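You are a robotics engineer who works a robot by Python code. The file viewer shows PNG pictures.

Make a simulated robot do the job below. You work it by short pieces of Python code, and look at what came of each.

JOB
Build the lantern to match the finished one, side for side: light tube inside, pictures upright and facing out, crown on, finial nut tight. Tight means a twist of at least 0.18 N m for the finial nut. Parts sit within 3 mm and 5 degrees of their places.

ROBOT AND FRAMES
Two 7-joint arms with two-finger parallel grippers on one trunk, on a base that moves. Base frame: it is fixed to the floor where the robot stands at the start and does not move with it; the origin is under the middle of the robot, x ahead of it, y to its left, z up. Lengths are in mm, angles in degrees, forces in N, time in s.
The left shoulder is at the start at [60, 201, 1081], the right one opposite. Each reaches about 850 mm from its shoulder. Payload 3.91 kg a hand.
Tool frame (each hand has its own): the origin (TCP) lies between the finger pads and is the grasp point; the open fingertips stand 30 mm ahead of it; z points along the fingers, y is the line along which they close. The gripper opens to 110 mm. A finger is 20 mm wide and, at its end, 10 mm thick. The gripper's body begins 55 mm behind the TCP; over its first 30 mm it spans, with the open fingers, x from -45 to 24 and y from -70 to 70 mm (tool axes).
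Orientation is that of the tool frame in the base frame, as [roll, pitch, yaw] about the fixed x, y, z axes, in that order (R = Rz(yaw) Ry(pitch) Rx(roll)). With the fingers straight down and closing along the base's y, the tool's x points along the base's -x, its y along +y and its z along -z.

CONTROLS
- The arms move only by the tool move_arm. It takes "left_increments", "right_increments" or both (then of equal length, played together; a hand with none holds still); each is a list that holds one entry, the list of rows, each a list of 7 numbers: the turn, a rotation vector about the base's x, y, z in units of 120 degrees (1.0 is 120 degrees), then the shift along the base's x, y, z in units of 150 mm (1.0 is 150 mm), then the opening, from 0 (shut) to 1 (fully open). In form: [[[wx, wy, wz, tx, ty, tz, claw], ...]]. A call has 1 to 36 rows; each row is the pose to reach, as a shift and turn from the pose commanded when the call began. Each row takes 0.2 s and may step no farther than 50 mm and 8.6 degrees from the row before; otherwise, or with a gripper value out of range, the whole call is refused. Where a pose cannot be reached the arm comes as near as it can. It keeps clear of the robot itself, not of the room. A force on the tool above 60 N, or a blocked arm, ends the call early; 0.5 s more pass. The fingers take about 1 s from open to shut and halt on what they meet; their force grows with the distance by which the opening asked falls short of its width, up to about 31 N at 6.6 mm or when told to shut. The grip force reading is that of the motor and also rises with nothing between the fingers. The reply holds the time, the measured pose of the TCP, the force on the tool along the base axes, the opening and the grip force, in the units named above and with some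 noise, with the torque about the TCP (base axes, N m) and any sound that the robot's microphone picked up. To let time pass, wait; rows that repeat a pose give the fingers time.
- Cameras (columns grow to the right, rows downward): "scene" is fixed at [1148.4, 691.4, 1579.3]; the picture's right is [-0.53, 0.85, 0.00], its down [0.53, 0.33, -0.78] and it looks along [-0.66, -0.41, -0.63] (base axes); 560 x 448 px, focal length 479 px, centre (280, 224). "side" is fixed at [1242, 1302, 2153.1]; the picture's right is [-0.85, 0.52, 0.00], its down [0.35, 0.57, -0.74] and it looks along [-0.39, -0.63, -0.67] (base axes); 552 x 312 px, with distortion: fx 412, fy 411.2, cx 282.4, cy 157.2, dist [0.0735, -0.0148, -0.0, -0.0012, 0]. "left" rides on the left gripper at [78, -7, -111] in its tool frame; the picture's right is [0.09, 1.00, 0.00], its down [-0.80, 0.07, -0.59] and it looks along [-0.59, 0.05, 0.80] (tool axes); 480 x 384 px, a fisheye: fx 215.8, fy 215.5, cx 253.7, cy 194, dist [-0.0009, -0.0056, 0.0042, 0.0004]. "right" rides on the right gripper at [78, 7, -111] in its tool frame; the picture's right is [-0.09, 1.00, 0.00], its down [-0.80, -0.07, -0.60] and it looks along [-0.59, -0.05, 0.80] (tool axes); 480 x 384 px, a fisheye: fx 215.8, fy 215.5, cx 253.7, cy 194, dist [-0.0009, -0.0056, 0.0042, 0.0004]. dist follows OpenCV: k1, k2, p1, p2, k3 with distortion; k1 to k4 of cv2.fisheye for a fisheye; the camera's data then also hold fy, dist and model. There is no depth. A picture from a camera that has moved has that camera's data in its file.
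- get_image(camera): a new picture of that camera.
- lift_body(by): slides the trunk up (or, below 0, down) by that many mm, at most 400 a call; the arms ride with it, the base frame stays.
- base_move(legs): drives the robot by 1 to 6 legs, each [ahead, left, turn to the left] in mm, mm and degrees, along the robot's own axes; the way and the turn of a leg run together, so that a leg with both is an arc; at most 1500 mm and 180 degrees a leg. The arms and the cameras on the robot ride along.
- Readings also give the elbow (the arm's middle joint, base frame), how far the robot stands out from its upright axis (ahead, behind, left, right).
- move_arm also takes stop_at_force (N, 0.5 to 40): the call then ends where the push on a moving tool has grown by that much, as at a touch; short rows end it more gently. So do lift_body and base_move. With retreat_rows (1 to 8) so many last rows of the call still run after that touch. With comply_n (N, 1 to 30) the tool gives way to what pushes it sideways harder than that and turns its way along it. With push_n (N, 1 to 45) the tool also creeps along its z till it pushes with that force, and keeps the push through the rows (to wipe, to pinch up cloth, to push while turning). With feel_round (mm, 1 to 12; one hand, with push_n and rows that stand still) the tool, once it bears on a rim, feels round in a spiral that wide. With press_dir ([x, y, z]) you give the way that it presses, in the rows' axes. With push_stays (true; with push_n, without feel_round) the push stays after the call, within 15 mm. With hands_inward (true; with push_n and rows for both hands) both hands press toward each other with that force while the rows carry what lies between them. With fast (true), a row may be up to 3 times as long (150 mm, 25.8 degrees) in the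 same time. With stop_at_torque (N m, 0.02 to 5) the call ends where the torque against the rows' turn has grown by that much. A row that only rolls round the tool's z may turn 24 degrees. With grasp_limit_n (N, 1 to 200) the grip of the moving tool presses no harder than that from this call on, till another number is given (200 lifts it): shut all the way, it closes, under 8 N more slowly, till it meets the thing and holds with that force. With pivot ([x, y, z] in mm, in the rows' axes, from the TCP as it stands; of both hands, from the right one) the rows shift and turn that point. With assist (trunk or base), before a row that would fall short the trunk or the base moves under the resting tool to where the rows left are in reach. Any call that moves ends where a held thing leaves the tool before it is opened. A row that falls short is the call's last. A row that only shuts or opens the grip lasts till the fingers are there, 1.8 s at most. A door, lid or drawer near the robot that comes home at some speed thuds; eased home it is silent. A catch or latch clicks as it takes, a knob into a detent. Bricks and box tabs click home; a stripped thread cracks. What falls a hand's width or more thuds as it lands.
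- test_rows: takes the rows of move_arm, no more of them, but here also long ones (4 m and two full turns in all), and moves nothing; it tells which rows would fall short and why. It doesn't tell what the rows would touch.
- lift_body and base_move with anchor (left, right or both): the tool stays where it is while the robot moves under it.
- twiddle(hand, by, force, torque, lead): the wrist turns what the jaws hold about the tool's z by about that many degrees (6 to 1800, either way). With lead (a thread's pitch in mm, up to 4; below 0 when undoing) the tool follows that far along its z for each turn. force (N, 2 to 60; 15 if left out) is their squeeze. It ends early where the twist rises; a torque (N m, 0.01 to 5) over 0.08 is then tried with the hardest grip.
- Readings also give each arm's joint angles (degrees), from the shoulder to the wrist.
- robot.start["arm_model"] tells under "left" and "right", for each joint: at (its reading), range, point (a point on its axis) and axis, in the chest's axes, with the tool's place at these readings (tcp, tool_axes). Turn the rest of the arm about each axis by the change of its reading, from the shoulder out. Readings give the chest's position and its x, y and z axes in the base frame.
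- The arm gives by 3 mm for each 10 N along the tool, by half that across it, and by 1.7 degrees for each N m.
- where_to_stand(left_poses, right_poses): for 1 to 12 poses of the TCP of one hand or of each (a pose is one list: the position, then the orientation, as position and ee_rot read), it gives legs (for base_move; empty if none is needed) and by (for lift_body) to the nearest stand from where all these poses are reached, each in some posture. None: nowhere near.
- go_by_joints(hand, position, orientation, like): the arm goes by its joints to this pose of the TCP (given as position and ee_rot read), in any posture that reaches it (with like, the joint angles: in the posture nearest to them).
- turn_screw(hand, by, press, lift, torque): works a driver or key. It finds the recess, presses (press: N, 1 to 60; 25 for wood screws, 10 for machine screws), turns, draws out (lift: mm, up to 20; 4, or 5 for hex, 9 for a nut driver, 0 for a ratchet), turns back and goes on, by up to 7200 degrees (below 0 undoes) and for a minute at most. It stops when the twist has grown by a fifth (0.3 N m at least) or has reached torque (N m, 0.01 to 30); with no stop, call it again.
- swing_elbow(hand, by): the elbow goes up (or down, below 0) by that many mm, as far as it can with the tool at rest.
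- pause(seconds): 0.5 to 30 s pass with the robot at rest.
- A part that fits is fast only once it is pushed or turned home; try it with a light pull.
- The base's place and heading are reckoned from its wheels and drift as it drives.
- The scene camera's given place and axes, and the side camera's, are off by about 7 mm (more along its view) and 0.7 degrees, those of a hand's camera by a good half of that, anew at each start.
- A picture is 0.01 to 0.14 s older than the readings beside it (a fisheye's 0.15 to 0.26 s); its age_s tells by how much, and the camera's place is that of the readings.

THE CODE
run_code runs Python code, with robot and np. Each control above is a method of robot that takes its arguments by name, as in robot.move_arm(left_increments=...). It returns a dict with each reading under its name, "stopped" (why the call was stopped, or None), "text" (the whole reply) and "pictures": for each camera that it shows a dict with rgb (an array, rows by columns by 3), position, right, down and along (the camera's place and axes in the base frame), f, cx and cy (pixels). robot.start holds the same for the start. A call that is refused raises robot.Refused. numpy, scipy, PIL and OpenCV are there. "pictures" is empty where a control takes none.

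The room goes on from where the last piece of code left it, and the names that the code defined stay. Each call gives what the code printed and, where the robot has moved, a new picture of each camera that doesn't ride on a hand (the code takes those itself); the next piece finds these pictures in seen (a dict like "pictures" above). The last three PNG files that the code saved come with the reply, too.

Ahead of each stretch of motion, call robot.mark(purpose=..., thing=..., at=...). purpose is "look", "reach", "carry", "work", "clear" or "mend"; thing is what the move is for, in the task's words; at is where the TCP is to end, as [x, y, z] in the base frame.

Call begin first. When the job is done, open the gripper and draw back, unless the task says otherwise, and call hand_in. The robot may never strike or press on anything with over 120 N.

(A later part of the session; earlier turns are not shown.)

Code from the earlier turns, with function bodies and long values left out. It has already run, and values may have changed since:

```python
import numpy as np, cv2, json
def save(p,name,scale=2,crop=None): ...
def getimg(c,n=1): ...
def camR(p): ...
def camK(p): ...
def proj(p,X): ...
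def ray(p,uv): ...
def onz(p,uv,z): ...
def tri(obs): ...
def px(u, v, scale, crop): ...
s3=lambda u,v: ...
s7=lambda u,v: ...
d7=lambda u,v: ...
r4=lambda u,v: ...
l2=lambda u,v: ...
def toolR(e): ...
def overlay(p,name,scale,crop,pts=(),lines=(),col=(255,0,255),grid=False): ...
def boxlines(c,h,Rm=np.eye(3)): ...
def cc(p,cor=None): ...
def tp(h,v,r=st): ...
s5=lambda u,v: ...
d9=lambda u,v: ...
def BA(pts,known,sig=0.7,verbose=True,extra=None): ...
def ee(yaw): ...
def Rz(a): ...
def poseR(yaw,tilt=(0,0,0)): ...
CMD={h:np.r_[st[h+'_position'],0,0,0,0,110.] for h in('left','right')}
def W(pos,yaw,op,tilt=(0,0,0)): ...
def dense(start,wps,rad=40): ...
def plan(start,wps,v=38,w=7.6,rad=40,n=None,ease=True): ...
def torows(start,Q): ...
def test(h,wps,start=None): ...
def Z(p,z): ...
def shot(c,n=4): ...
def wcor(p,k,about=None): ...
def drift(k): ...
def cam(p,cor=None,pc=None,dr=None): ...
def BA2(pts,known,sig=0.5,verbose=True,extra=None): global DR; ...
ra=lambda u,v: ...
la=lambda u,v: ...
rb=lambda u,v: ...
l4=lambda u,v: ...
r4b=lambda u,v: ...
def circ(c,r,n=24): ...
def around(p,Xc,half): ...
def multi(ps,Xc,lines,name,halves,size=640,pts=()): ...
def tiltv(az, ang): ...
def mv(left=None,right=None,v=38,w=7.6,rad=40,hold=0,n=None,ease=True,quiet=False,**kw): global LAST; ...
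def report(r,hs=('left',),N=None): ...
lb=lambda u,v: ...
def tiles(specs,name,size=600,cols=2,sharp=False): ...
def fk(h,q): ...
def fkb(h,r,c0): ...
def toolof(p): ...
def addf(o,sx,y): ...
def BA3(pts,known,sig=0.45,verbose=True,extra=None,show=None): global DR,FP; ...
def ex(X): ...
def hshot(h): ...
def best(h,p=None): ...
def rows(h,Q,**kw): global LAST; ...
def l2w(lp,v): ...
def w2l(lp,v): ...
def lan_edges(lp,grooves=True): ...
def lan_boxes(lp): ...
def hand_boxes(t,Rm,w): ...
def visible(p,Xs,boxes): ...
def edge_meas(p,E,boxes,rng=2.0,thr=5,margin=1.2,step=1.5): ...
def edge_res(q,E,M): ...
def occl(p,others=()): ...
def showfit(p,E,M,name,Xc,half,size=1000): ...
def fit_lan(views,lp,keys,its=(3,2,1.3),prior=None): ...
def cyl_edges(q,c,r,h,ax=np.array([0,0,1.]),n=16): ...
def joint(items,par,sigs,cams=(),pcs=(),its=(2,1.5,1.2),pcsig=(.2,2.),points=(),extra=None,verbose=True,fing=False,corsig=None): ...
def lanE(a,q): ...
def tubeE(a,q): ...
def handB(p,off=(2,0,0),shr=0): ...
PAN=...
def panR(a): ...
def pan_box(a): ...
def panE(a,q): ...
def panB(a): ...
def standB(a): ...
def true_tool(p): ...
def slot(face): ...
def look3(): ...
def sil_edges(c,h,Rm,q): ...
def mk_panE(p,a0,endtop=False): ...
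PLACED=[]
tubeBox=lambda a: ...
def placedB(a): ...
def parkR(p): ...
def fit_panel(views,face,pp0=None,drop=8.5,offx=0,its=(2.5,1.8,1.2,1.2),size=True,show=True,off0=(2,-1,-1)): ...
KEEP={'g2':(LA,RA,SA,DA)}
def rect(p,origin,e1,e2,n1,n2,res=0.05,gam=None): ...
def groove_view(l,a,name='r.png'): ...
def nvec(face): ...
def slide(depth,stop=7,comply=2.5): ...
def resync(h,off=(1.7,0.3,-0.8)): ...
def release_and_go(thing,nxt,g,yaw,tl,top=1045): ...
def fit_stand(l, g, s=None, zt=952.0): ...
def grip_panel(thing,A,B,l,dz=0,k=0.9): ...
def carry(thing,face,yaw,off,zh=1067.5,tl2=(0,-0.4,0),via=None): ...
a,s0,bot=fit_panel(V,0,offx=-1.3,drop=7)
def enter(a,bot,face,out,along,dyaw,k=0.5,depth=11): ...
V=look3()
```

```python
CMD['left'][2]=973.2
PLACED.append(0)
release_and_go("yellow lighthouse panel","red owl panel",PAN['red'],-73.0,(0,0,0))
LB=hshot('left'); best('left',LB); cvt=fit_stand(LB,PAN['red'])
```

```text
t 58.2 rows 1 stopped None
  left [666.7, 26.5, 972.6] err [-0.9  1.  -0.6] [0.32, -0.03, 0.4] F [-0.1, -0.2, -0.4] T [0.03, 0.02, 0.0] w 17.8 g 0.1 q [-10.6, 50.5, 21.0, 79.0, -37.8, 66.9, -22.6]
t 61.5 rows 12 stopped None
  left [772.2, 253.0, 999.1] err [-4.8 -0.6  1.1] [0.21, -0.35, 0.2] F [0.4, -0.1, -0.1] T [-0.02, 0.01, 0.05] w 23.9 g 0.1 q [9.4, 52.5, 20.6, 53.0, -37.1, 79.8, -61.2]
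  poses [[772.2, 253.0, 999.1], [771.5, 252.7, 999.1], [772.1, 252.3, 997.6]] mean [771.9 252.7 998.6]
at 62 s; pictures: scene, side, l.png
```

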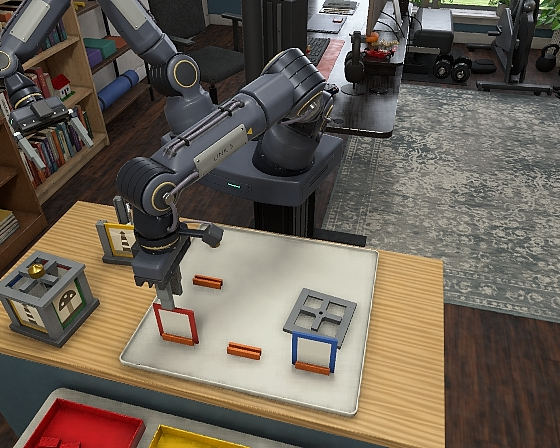

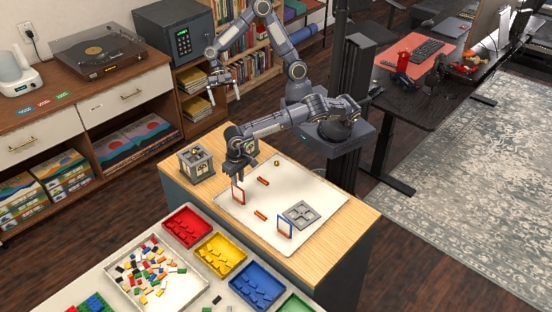

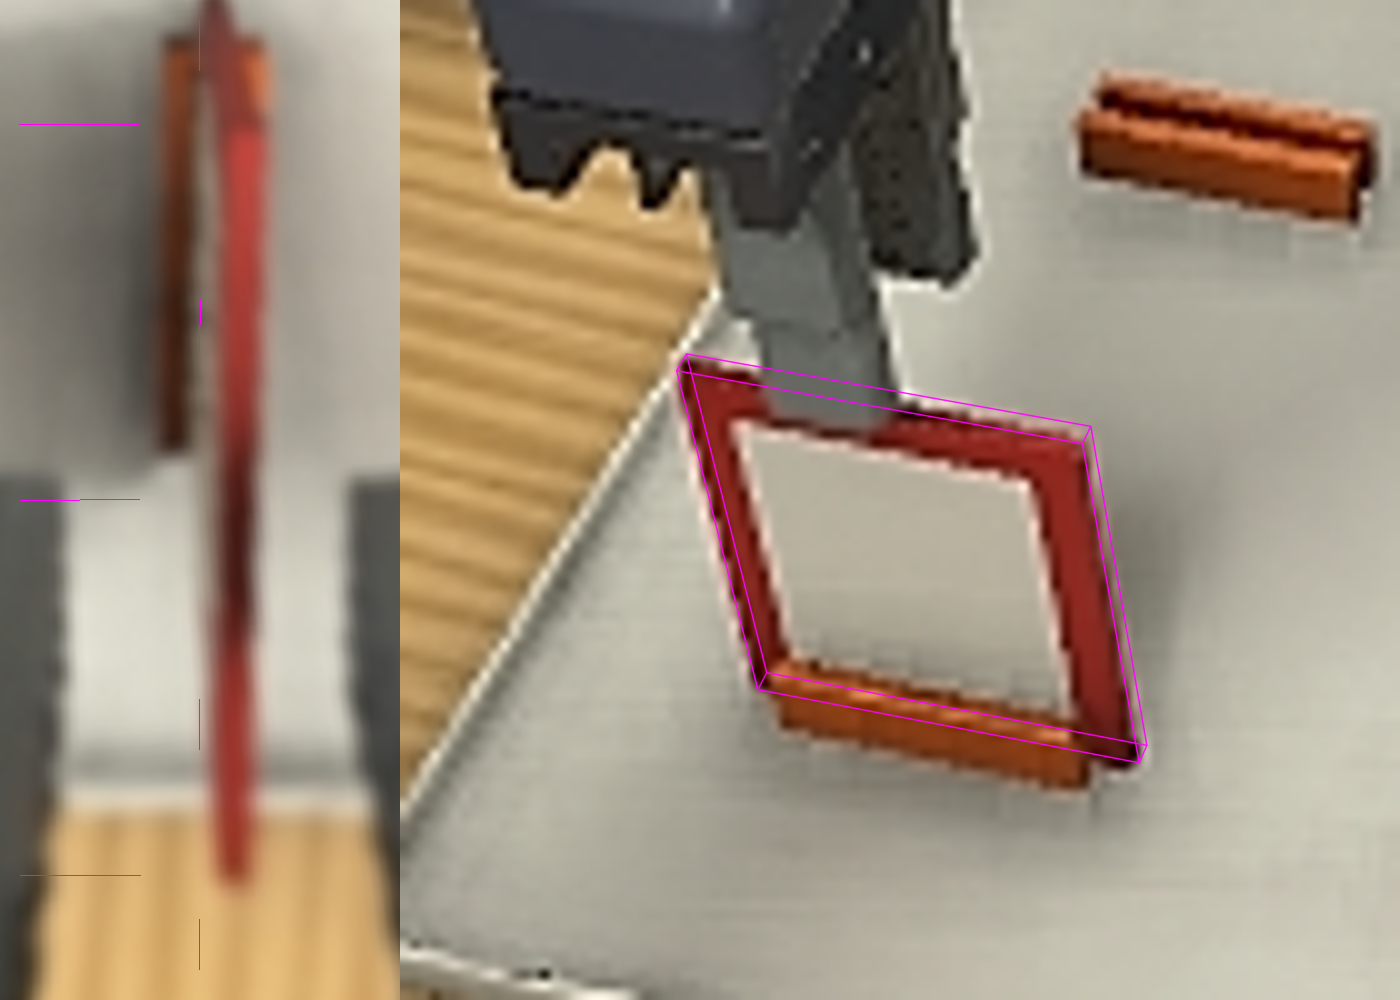

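```python
grip_panel("red owl panel",cvt(237,128),cvt(225,884),LB,dz=0)
LB=hshot('left'); best('left',LB)
c1=tiles([(LB,(250,165),100),(shot('scene'),(175,315),45)],'l.png',750)
```

```text
shift [3.1 0.4] dyaw -0.91 len 75.60952320971215
t 63.5 rows 5 stopped None
  left [776.5, 254.3, 960.2] err [-3.6  0.3  1.2] [0.25, -0.14, 0.12] F [-0.2, 0.0, 0.8] T [-0.01, -0.07, -0.01] w 2.9 g 30.8 q [10.5, 55.7, 19.8, 53.8, -37.8, 75.8, -61.8]
  poses [[776.5, 254.3, 960.2], [775.8, 253.5, 960.0], [775.9, 252.0, 958.6]] mean [776.1 253.3 959.6]
at 64 s; pictures: scene, side, l.png
```

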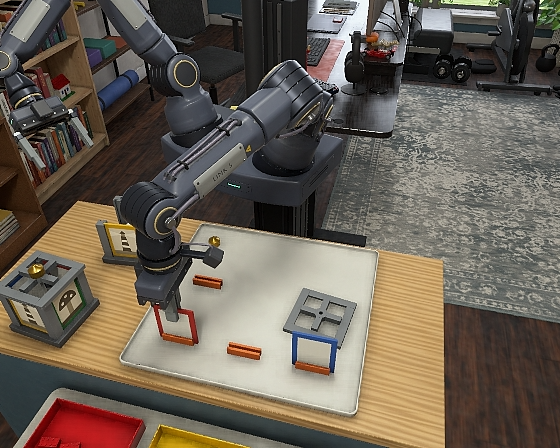

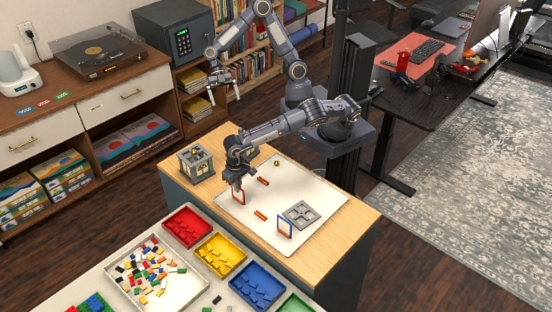

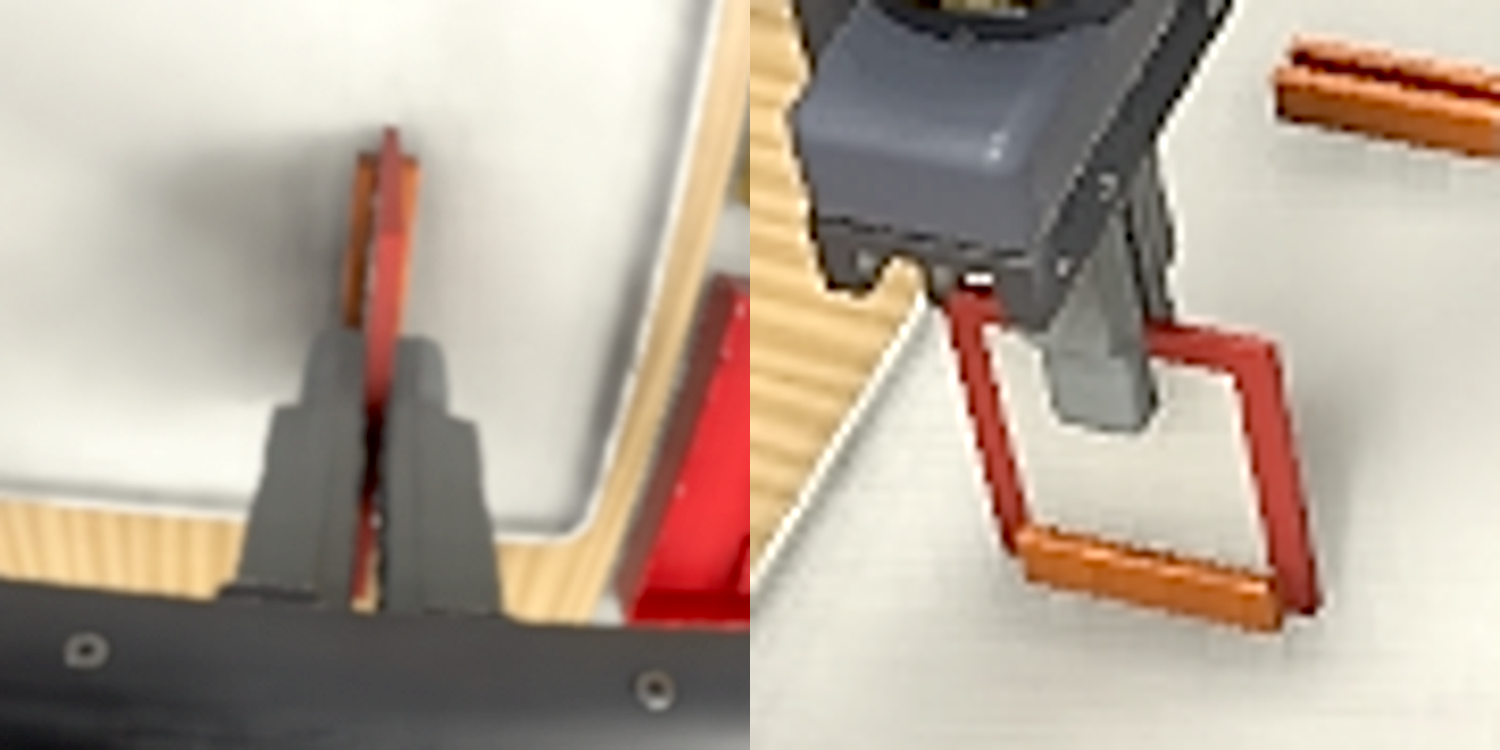

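```python
carry("red owl panel",180,-68.0,(-1.6,0.2),tl2=(-0.25,-0.35,0))
V=look3(); KEEP['r1']=V
a,s0,bot=fit_panel(V,180,offx=0.3,drop=7)
groove_view(V[0],a)
```

```text
t 67.4 rows 17 stopped None
  left [584.2, -9.3, 1068.0] err [-0.5  0.5  0.5] [0.21, -0.09, 0.6] F [0.0, 0.6, 0.0] T [-0.01, -0.01, -0.03] w 2.9 g 31.3 q [-18.0, 37.8, 25.7, 86.6, -32.0, 75.0, -14.0]
  poses [[584.2, -9.3, 1068.0], [582.7, -9.9, 1069.0], [584.8, -11.2, 1068.0]] mean [ 583.9  -10.1 1068.4]
cx=628.29(0.14) cy=7.15(0.16) yaw=22.24(0.09) px=586.10(0.26) py=-11.42(0.40) pz=1061.14(0.56) pyaw=202.04(0.22) plean=0.18(0.19) proll=0.11(0.32) pw=74.87(0.34) pt=4.15(0.21) ph=88.39(0.63)
L34 [-0.09, -0.07, -0.15, 1.56, 0.41, -1.75]
R35 [0.02, -0.0, -0.01, 0.2, -0.0, 0.25]
n/med [(341, 0.19), (283, 0.13), (302, 0.11), (76, 0.15), (53, 0.17), (71, 0.16), (8, 0.7)]
bottom centre (out,along,up) [0.81, 1.39, 97.57] ends [[0.67, -36.04, 97.5], [0.94, 38.83, 97.64]] top [1.08, 1.22, 185.96] dyaw -0.20
true tool [ 586.3  -11.1 1066.5] true-cmd [ 1.5 -1.3 -1. ] panel top in tool [-0.21, -0.31, 5.31] normal in tool [0.35, -57.29, -0.15] up in tool [-0.22, 0.16, -57.29]
at 67 s; pictures: scene, side, l.png, r.png
```

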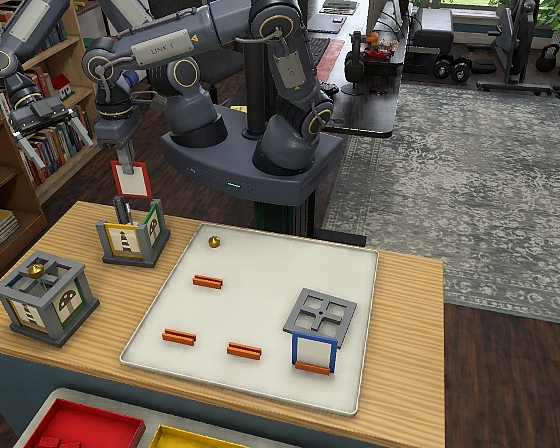

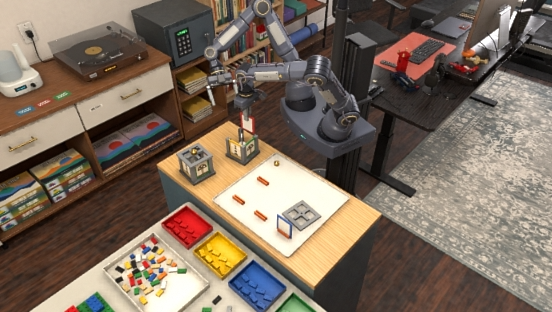

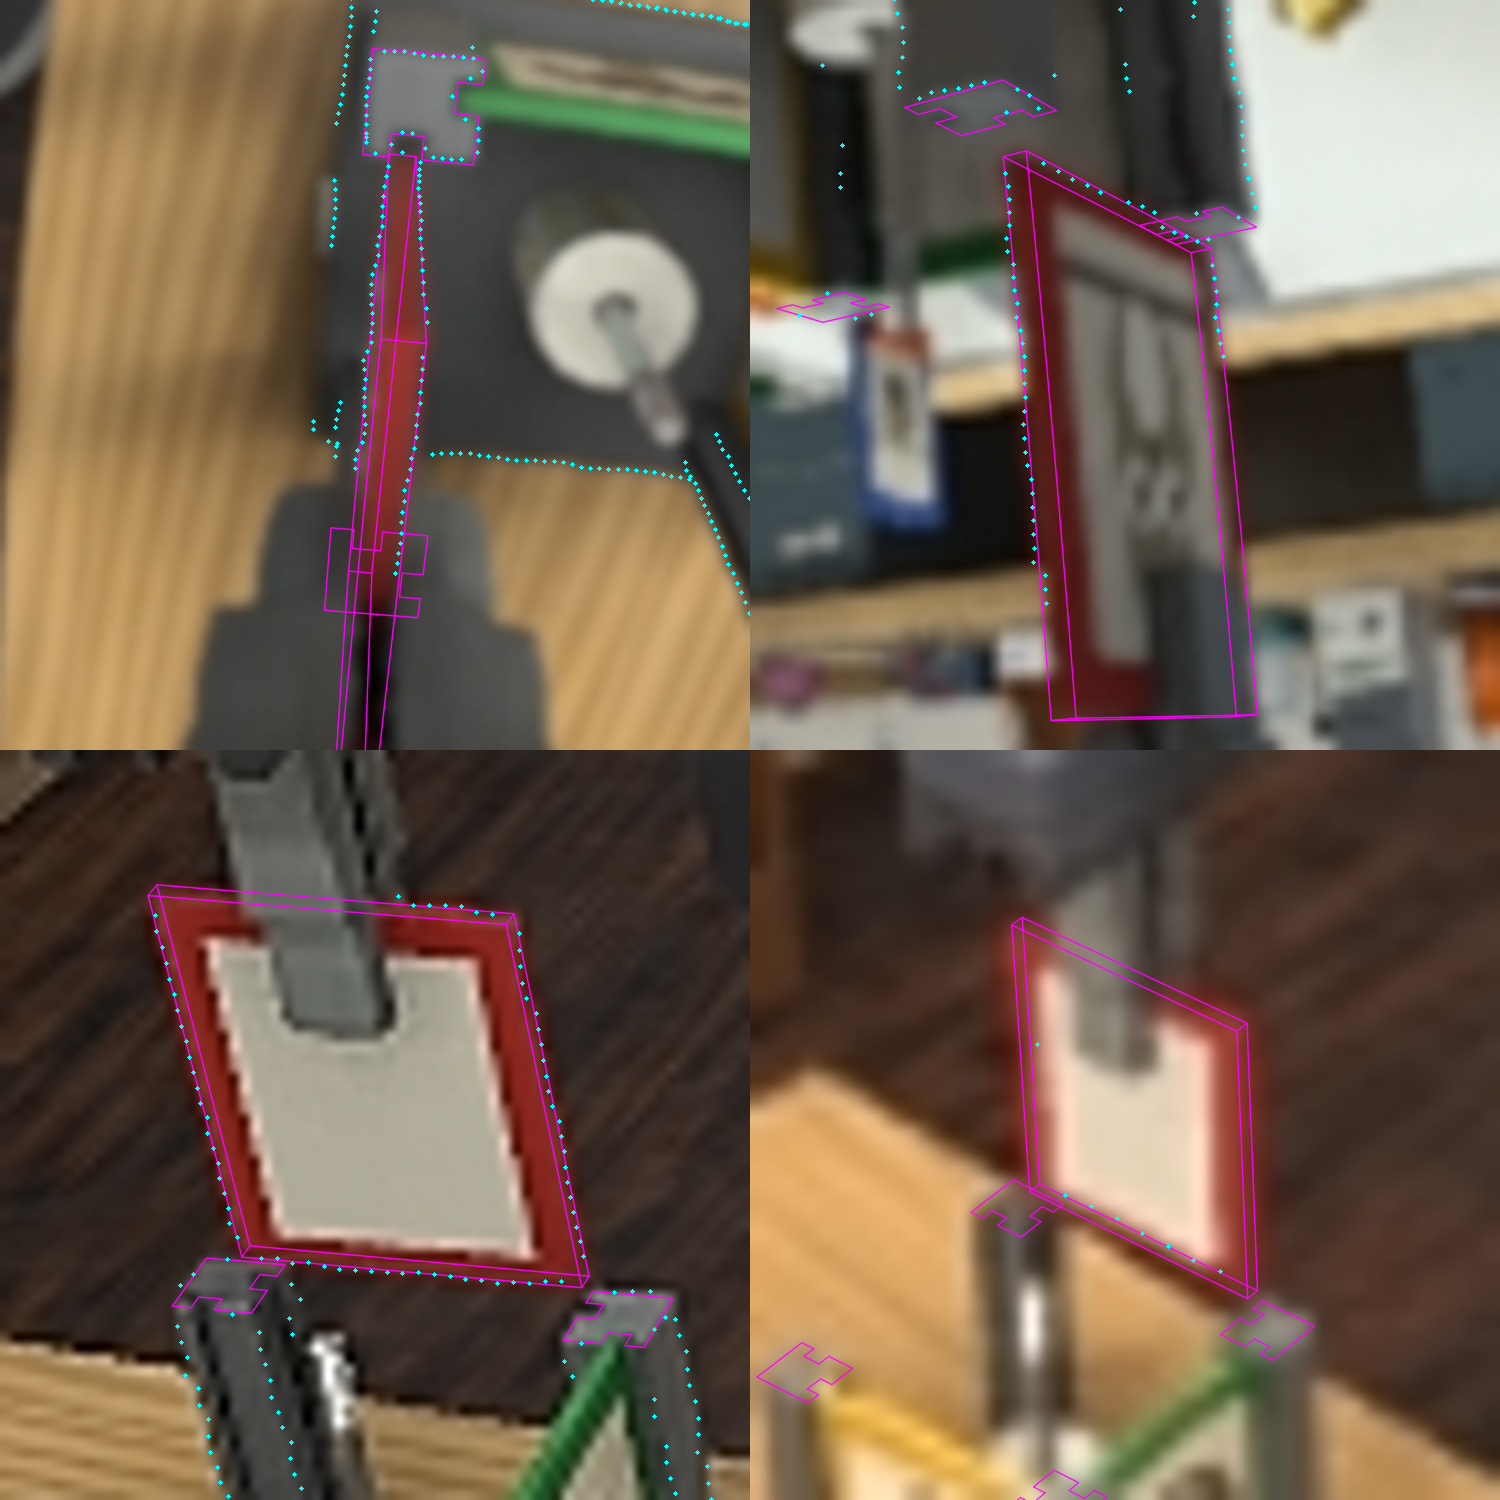

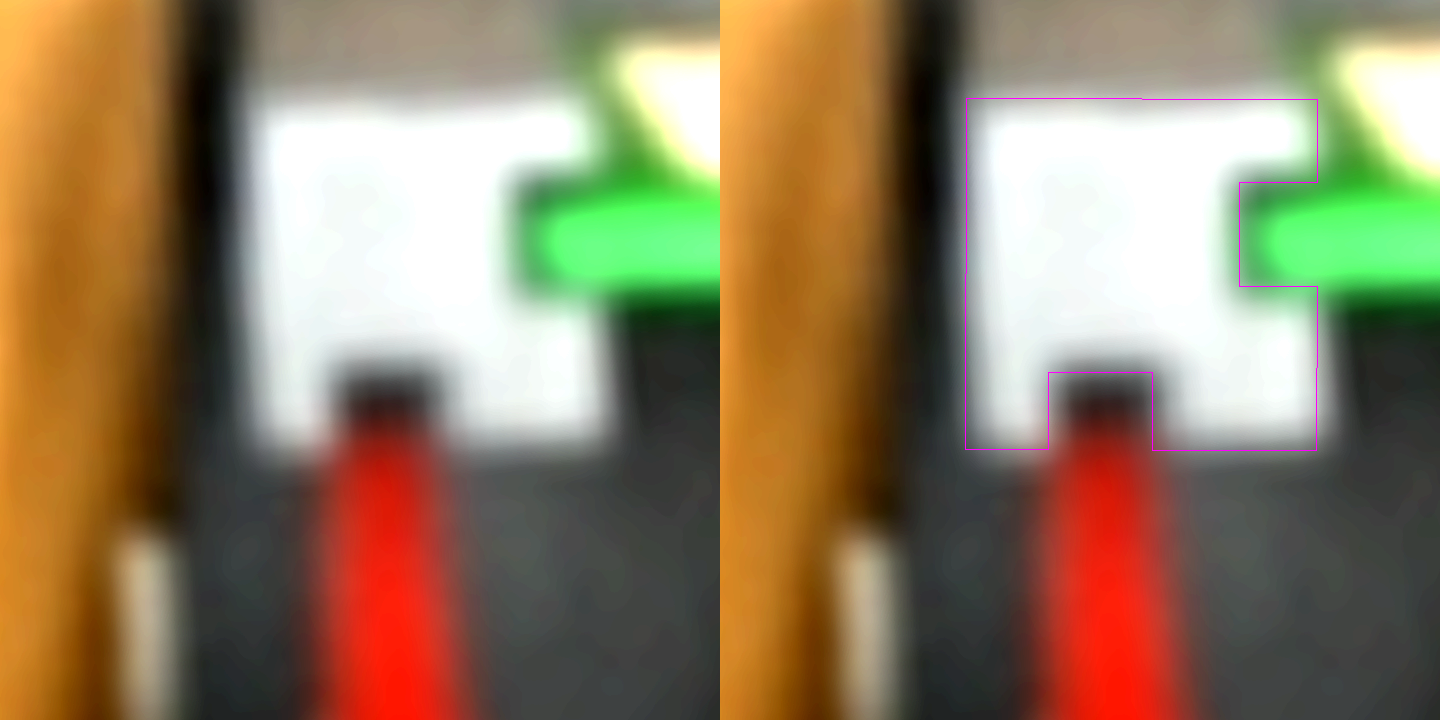

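```python
r=enter(a,bot,180,0.5,1.1,-0.1)
V=look3()
c1=tiles([(V[0],(250,130),70),(V[1],(275,165),50)],'l.png',750)
```

```text
gap 7.1 tilt [0.02, 0.1, 0.0] shift [0.21, 1.18, -0.0]
t 69.2 rows 7 stopped None
  left [583.2, -9.0, 1050.8] err [-1.8 -0.3  1.4] [0.2, -0.2, 0.5] F [-0.6, 0.2, -0.3] T [-0.01, -0.03, 0.02] w 2.9 g 31.1 q [-17.5, 38.8, 25.0, 88.5, -32.8, 72.1, -13.4]
  TEXT: ["left joints allow a turn about the tool's z of: [180.0, -250.0]"]
  poses [[583.2, -9.0, 1050.8], [583.2, -8.9, 1050.5], [583.2, -10.1, 1049.6]] mean [ 583.2   -9.3 1050.3]
at 69 s; pictures: scene, side, l.png
```

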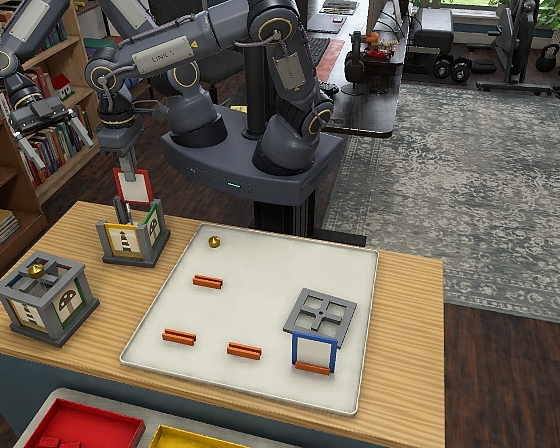

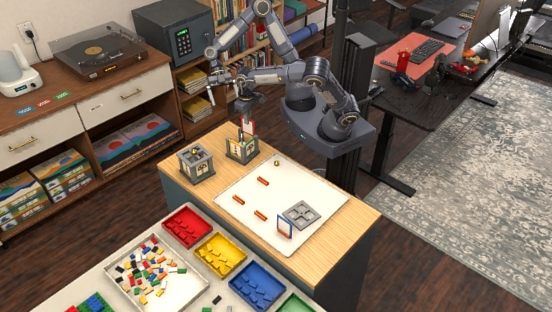

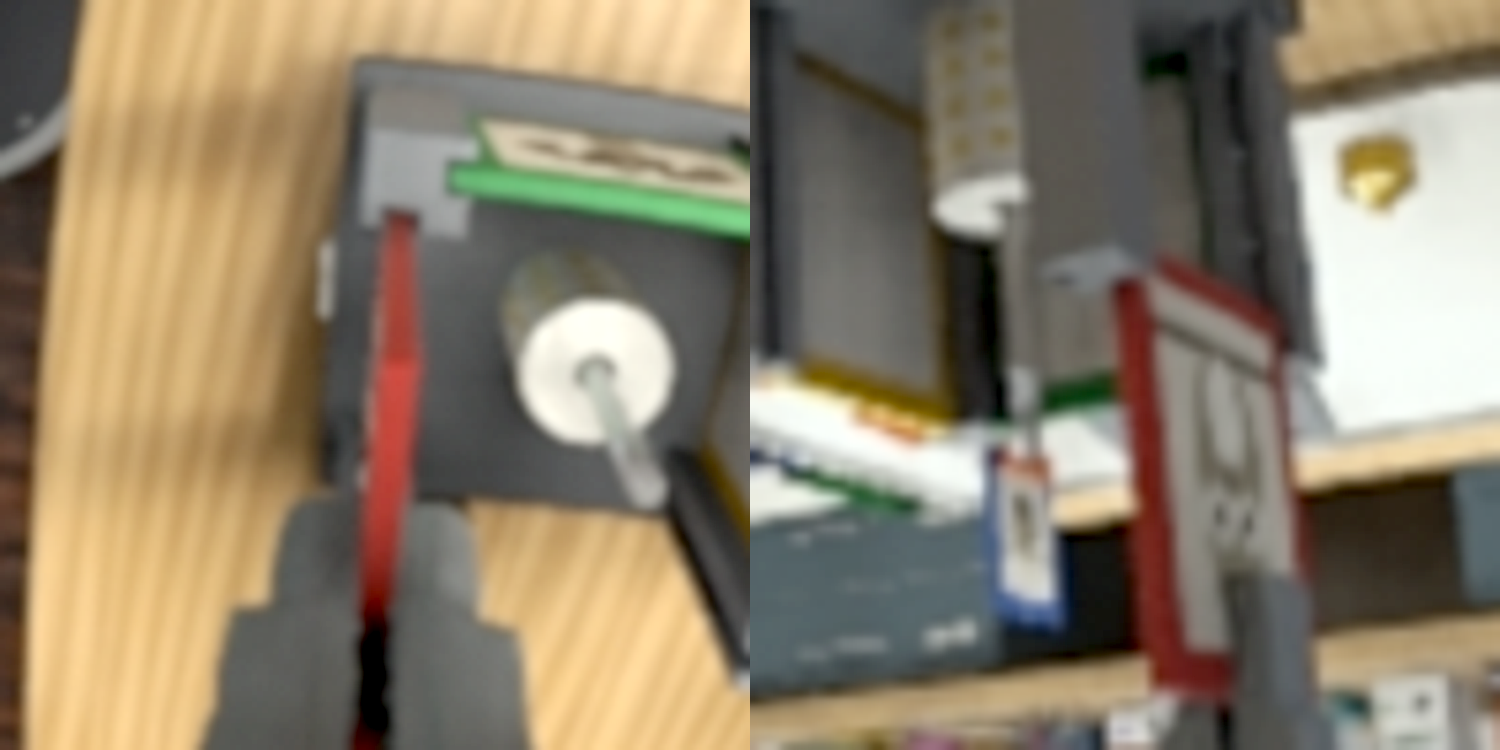

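```python
r=slide(79)
V=look3()
c1=tiles([(V[0],(250,150),110),(V[1],(262,135),55)],'l.png',750)
```

```text
t 73.3 rows 11 stopped stopped in row 10 (left hand): the force on the tool changed by as much as was asked; the commanded pose now lies on the row's line, as far along as the tool got
  left [583.9, -8.8, 972.5] err [-1.1 -0.1  6.1] [0.38, -0.12, 0.3] F [1.9, 2.1, -0.2] T [0.1, 0.0, -0.09] w 2.9 g 31.4 q [-16.7, 44.8, 21.4, 94.1, -37.1, 61.0, -10.4]
  TEXT: ["left joints allow a turn about the tool's z of: [180.0, -260.0]", "stopped in row 10 (left hand): the force on the tool changed by as much as was asked; the commanded pose now lies on the row's line, as far along as the tool got"]
  poses [[583.9, -8.8, 972.5], [582.9, -9.2, 973.3], [584.5, -10.1, 973.1]] mean [583.8  -9.4 973. ]
at 73 s; pictures: scene, side, l.png
```

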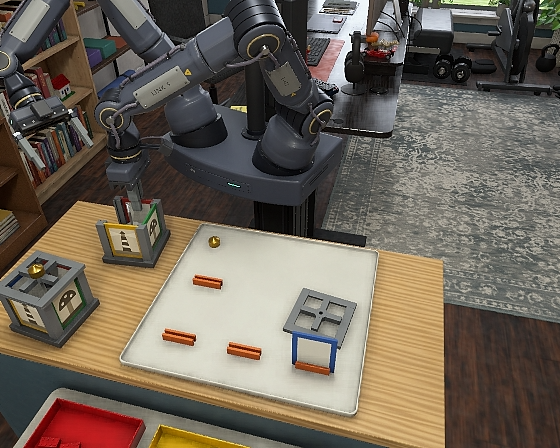

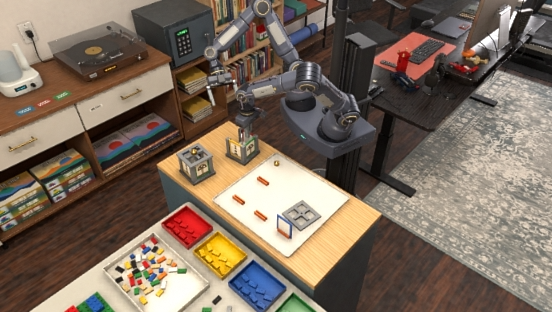

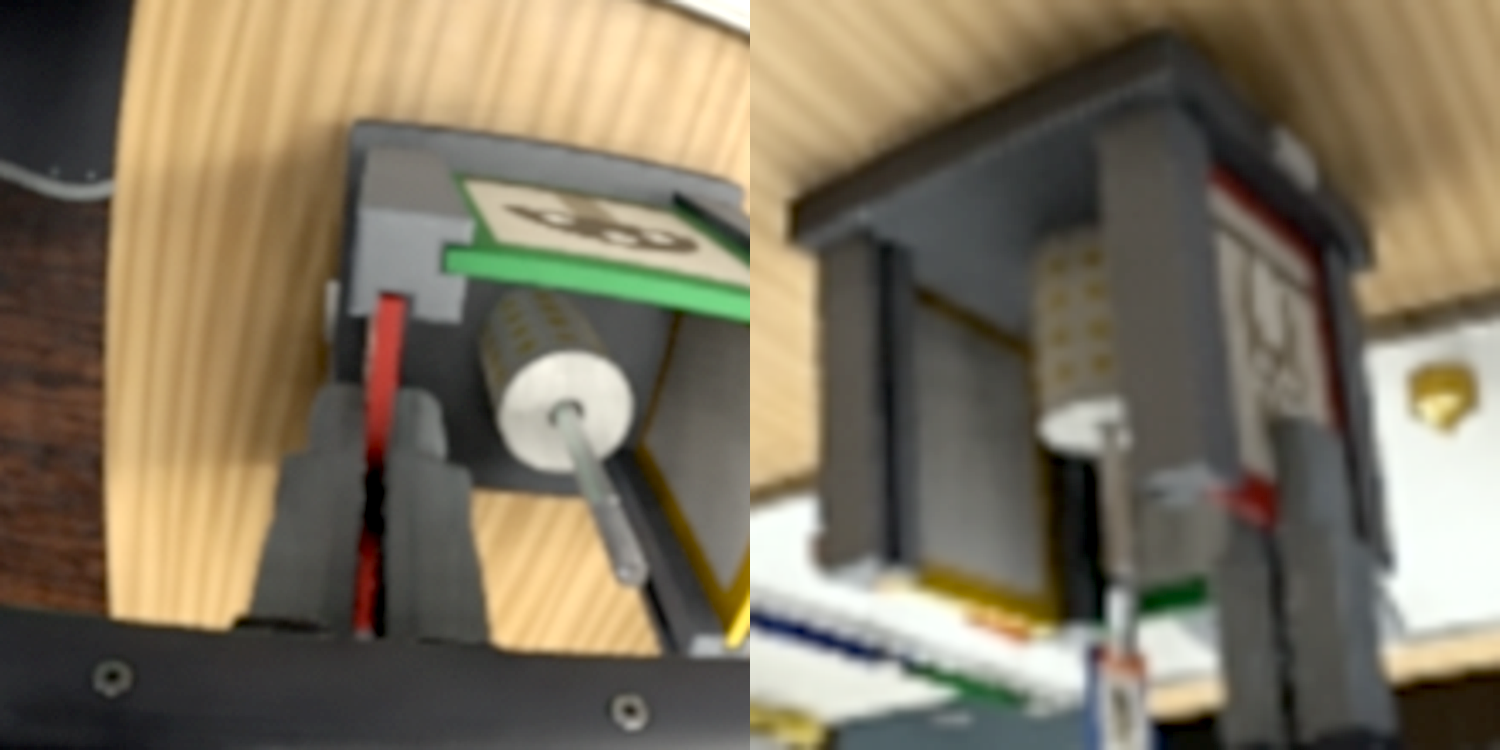

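```python
CMD['left'][2]=972.8
PLACED.append(180)
print(test('left',[W(Z(CMD['left'],1045),-68,18),W(Z(PAN['blue'],1040),-73,24),W(Z(PAN['blue'],958),-73,24),W(Z(PAN['blue'],1102),-73,24)]))
release_and_go("red owl panel","blue butterfly panel",PAN['blue']+[2,0,0],-73.3,(-0.1,0.2,0),top=1055)
LB=hshot('left'); best('left',LB); cvt=fit_stand(LB,PAN['blue'])
```

```text
every row is in reach
t 74.0 rows 1 stopped None
  left [583.0, -9.3, 973.4] err [-2.  -0.6  0.6] [0.29, -0.16, 0.3] F [-0.1, 0.5, 0.7] T [-0.01, -0.02, 0.02] w 17.9 g 0.0 q [-16.8, 44.8, 21.5, 94.0, -37.0, 61.1, -10.4]
t 78.8 rows 19 stopped None
  left [706.6, 492.9, 999.5] err [-2.9 -0.6  1.5] [0.43, 0.11, 0.4] F [0.6, -0.7, 0.0] T [-0.01, -0.02, -0.02] w 24.1 g 0.0 q [31.2, 46.1, 16.1, 48.4, -31.1, 80.4, -89.8]
  poses [[706.6, 492.9, 999.5], [706.1, 491.5, 1000.5], [706.4, 489.6, 999.6]] mean [706.4 491.4 999.9]
at 79 s; pictures: scene, side, l.png
```

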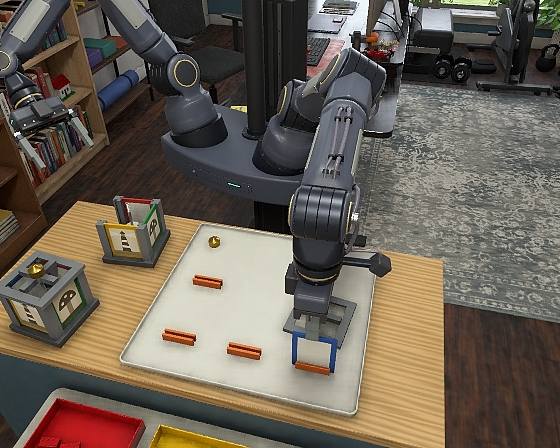

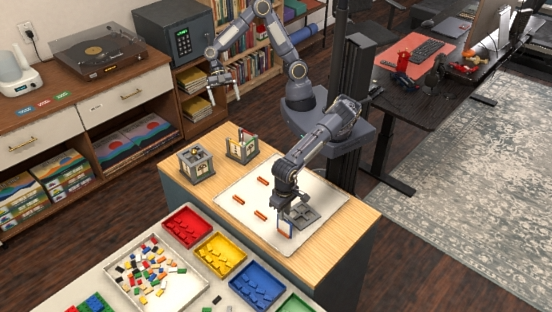

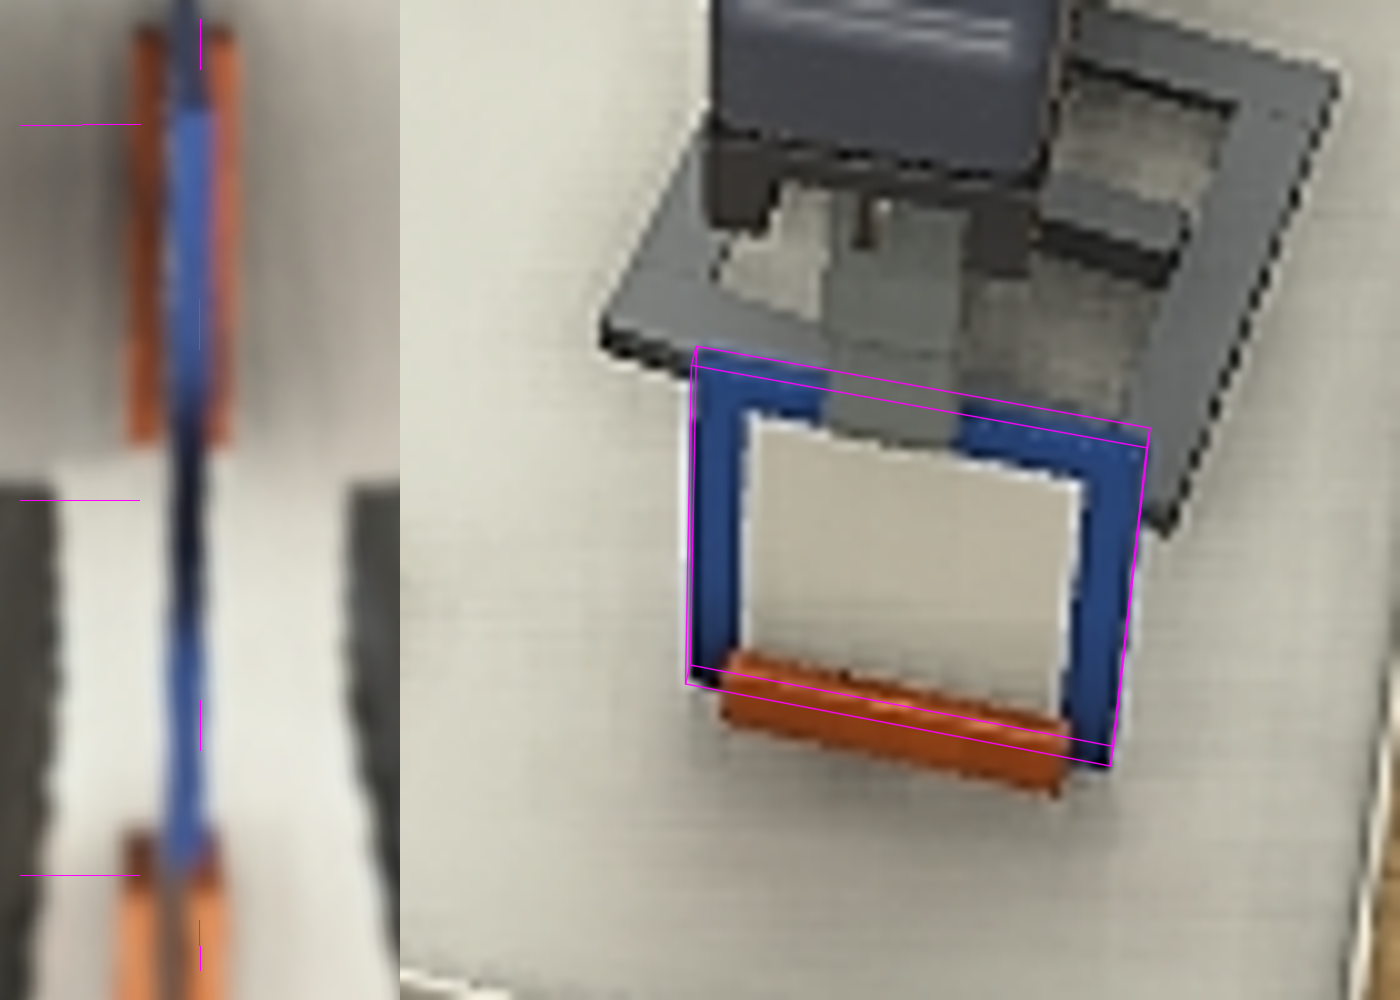

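```python
grip_panel("blue butterfly panel",cvt(183,112),cvt(176,872),LB,dz=0)
LB=hshot('left'); best('left',LB); LBblue=LB
c1=tiles([(LB,(250,165),100),(shot('scene'),(315,340),45)],'l.png',750)
c=CMD['left']; sb=slot(270)
print(sb,test('left',[W(Z(c,1102),c[3],0),W(Z(sb,1102),22,0),W(Z(sb,970),22,0)]))
```

```text
shift [-2.2  0.2] dyaw -0.53 len 76.00322361584404
t 80.7 rows 5 stopped None
  left [705.1, 493.6, 959.3] err [-2.2 -0.1  0.3] [0.21, 0.14, 0.37] F [0.7, 0.4, -0.1] T [0.05, -0.05, -0.07] w 3.1 g 30.8 q [32.6, 48.3, 15.5, 51.4, -31.4, 75.2, -89.8]
  poses [[705.1, 493.6, 959.3], [705.1, 492.4, 960.1], [707.0, 492.6, 959.6]] mean [705.7 492.9 959.7]
[645.1 -34.6 875.2] every row is in reach
at 81 s; pictures: scene, side, l.png
```

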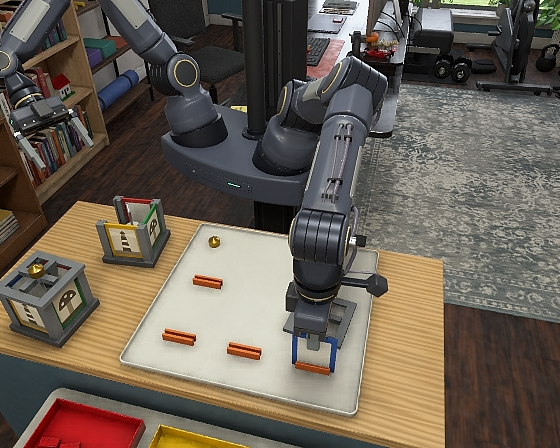

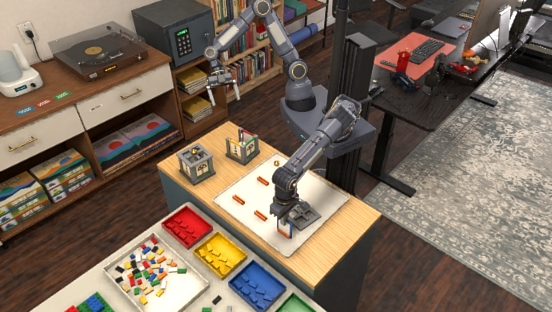

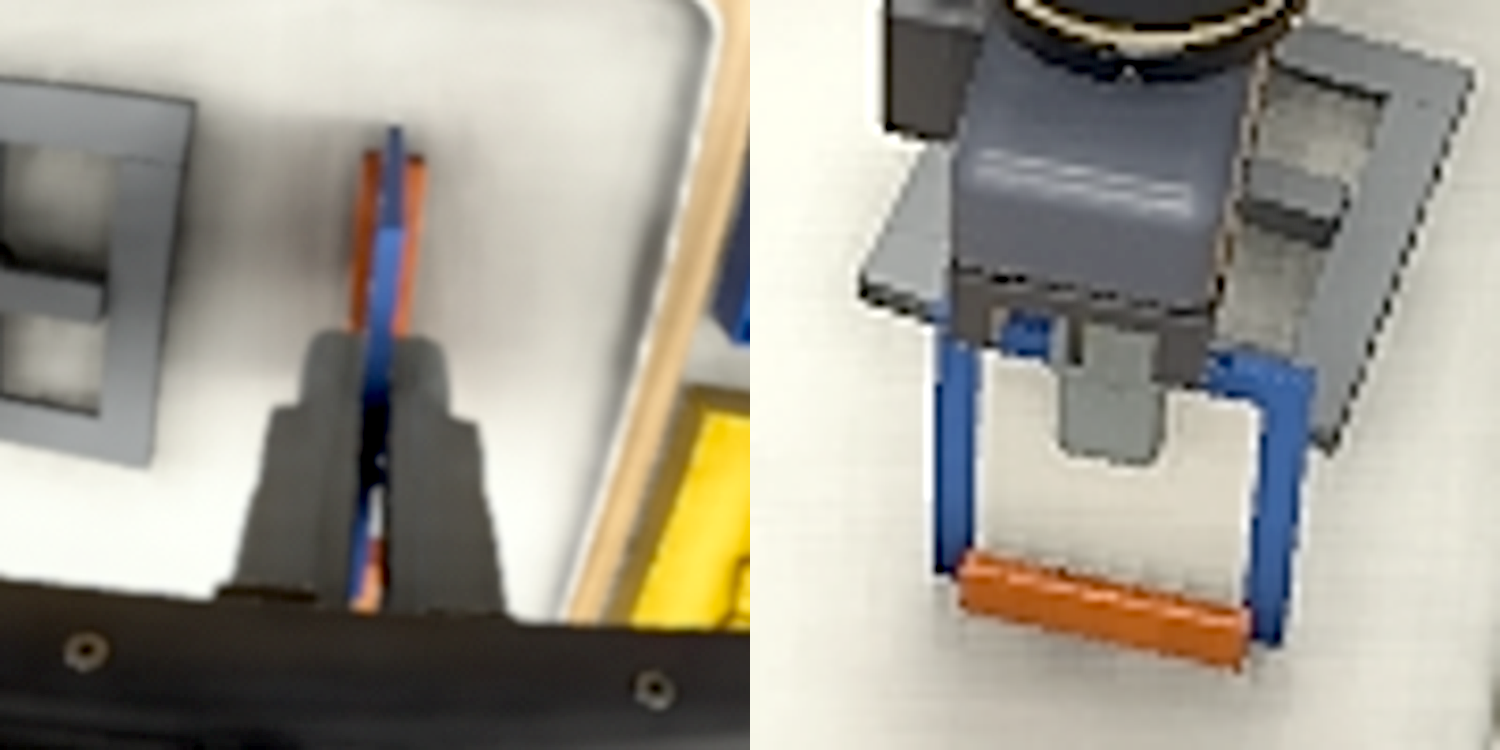

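```python
carry("blue butterfly panel",270,21.9,(-0.3,1.2),tl2=(0,-0.4,0))
V=look3(); KEEP['b1']=V
a,s0,bot=fit_panel(V,270,offx=1.0,drop=6)
groove_view(V[0],a)
```

```text
t 85.8 rows 22 stopped None
  left [642.1, -33.5, 1069.7] err [-2.7 -0.1  2.2] [0.28, 0.51, 0.2] F [-1.1, -0.3, 0.3] T [0.02, -0.01, -0.01] w 3.1 g 31.0 q [-29.3, 45.9, 7.5, 69.6, -22.5, 77.8, 64.5]
  poses [[642.1, -33.5, 1069.7], [641.7, -34.2, 1071.4], [640.9, -35.5, 1069.7]] mean [ 641.6  -34.4 1070.3]
cx=628.29(0.13) cy=7.20(0.16) yaw=22.16(0.09) px=643.82(0.33) py=-37.66(0.41) pz=1062.05(0.69) pyaw=292.47(0.30) plean=0.64(0.20) proll=0.67(0.31) pw=74.92(0.36) pt=3.58(0.24) ph=88.15(0.72)
L42 [0.14, -0.02, -0.09, 4.06, -2.07, -1.46]
R43 [0.02, 0.02, -0.02, 0.14, -0.1, 0.25]
n/med [(292, 0.18), (305, 0.11), (296, 0.13), (69, 0.12), (87, 0.15), (38, 0.15), (20, 0.19)]
bottom centre (out,along,up) [1.42, -1.51, 98.73] ends [[1.62, -38.96, 98.29], [1.22, 35.95, 99.16]] top [2.41, -2.54, 186.87] dyaw 0.32
true tool [ 645.1  -37.5 1068.4] true-cmd [ 0.3 -4.1  0.9] panel top in tool [1.27, 0.23, 6.31] normal in tool [-0.47, -57.29, 0.25] up in tool [0.39, -0.24, -57.29]
at 86 s; pictures: scene, side, l.png, r.png
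```

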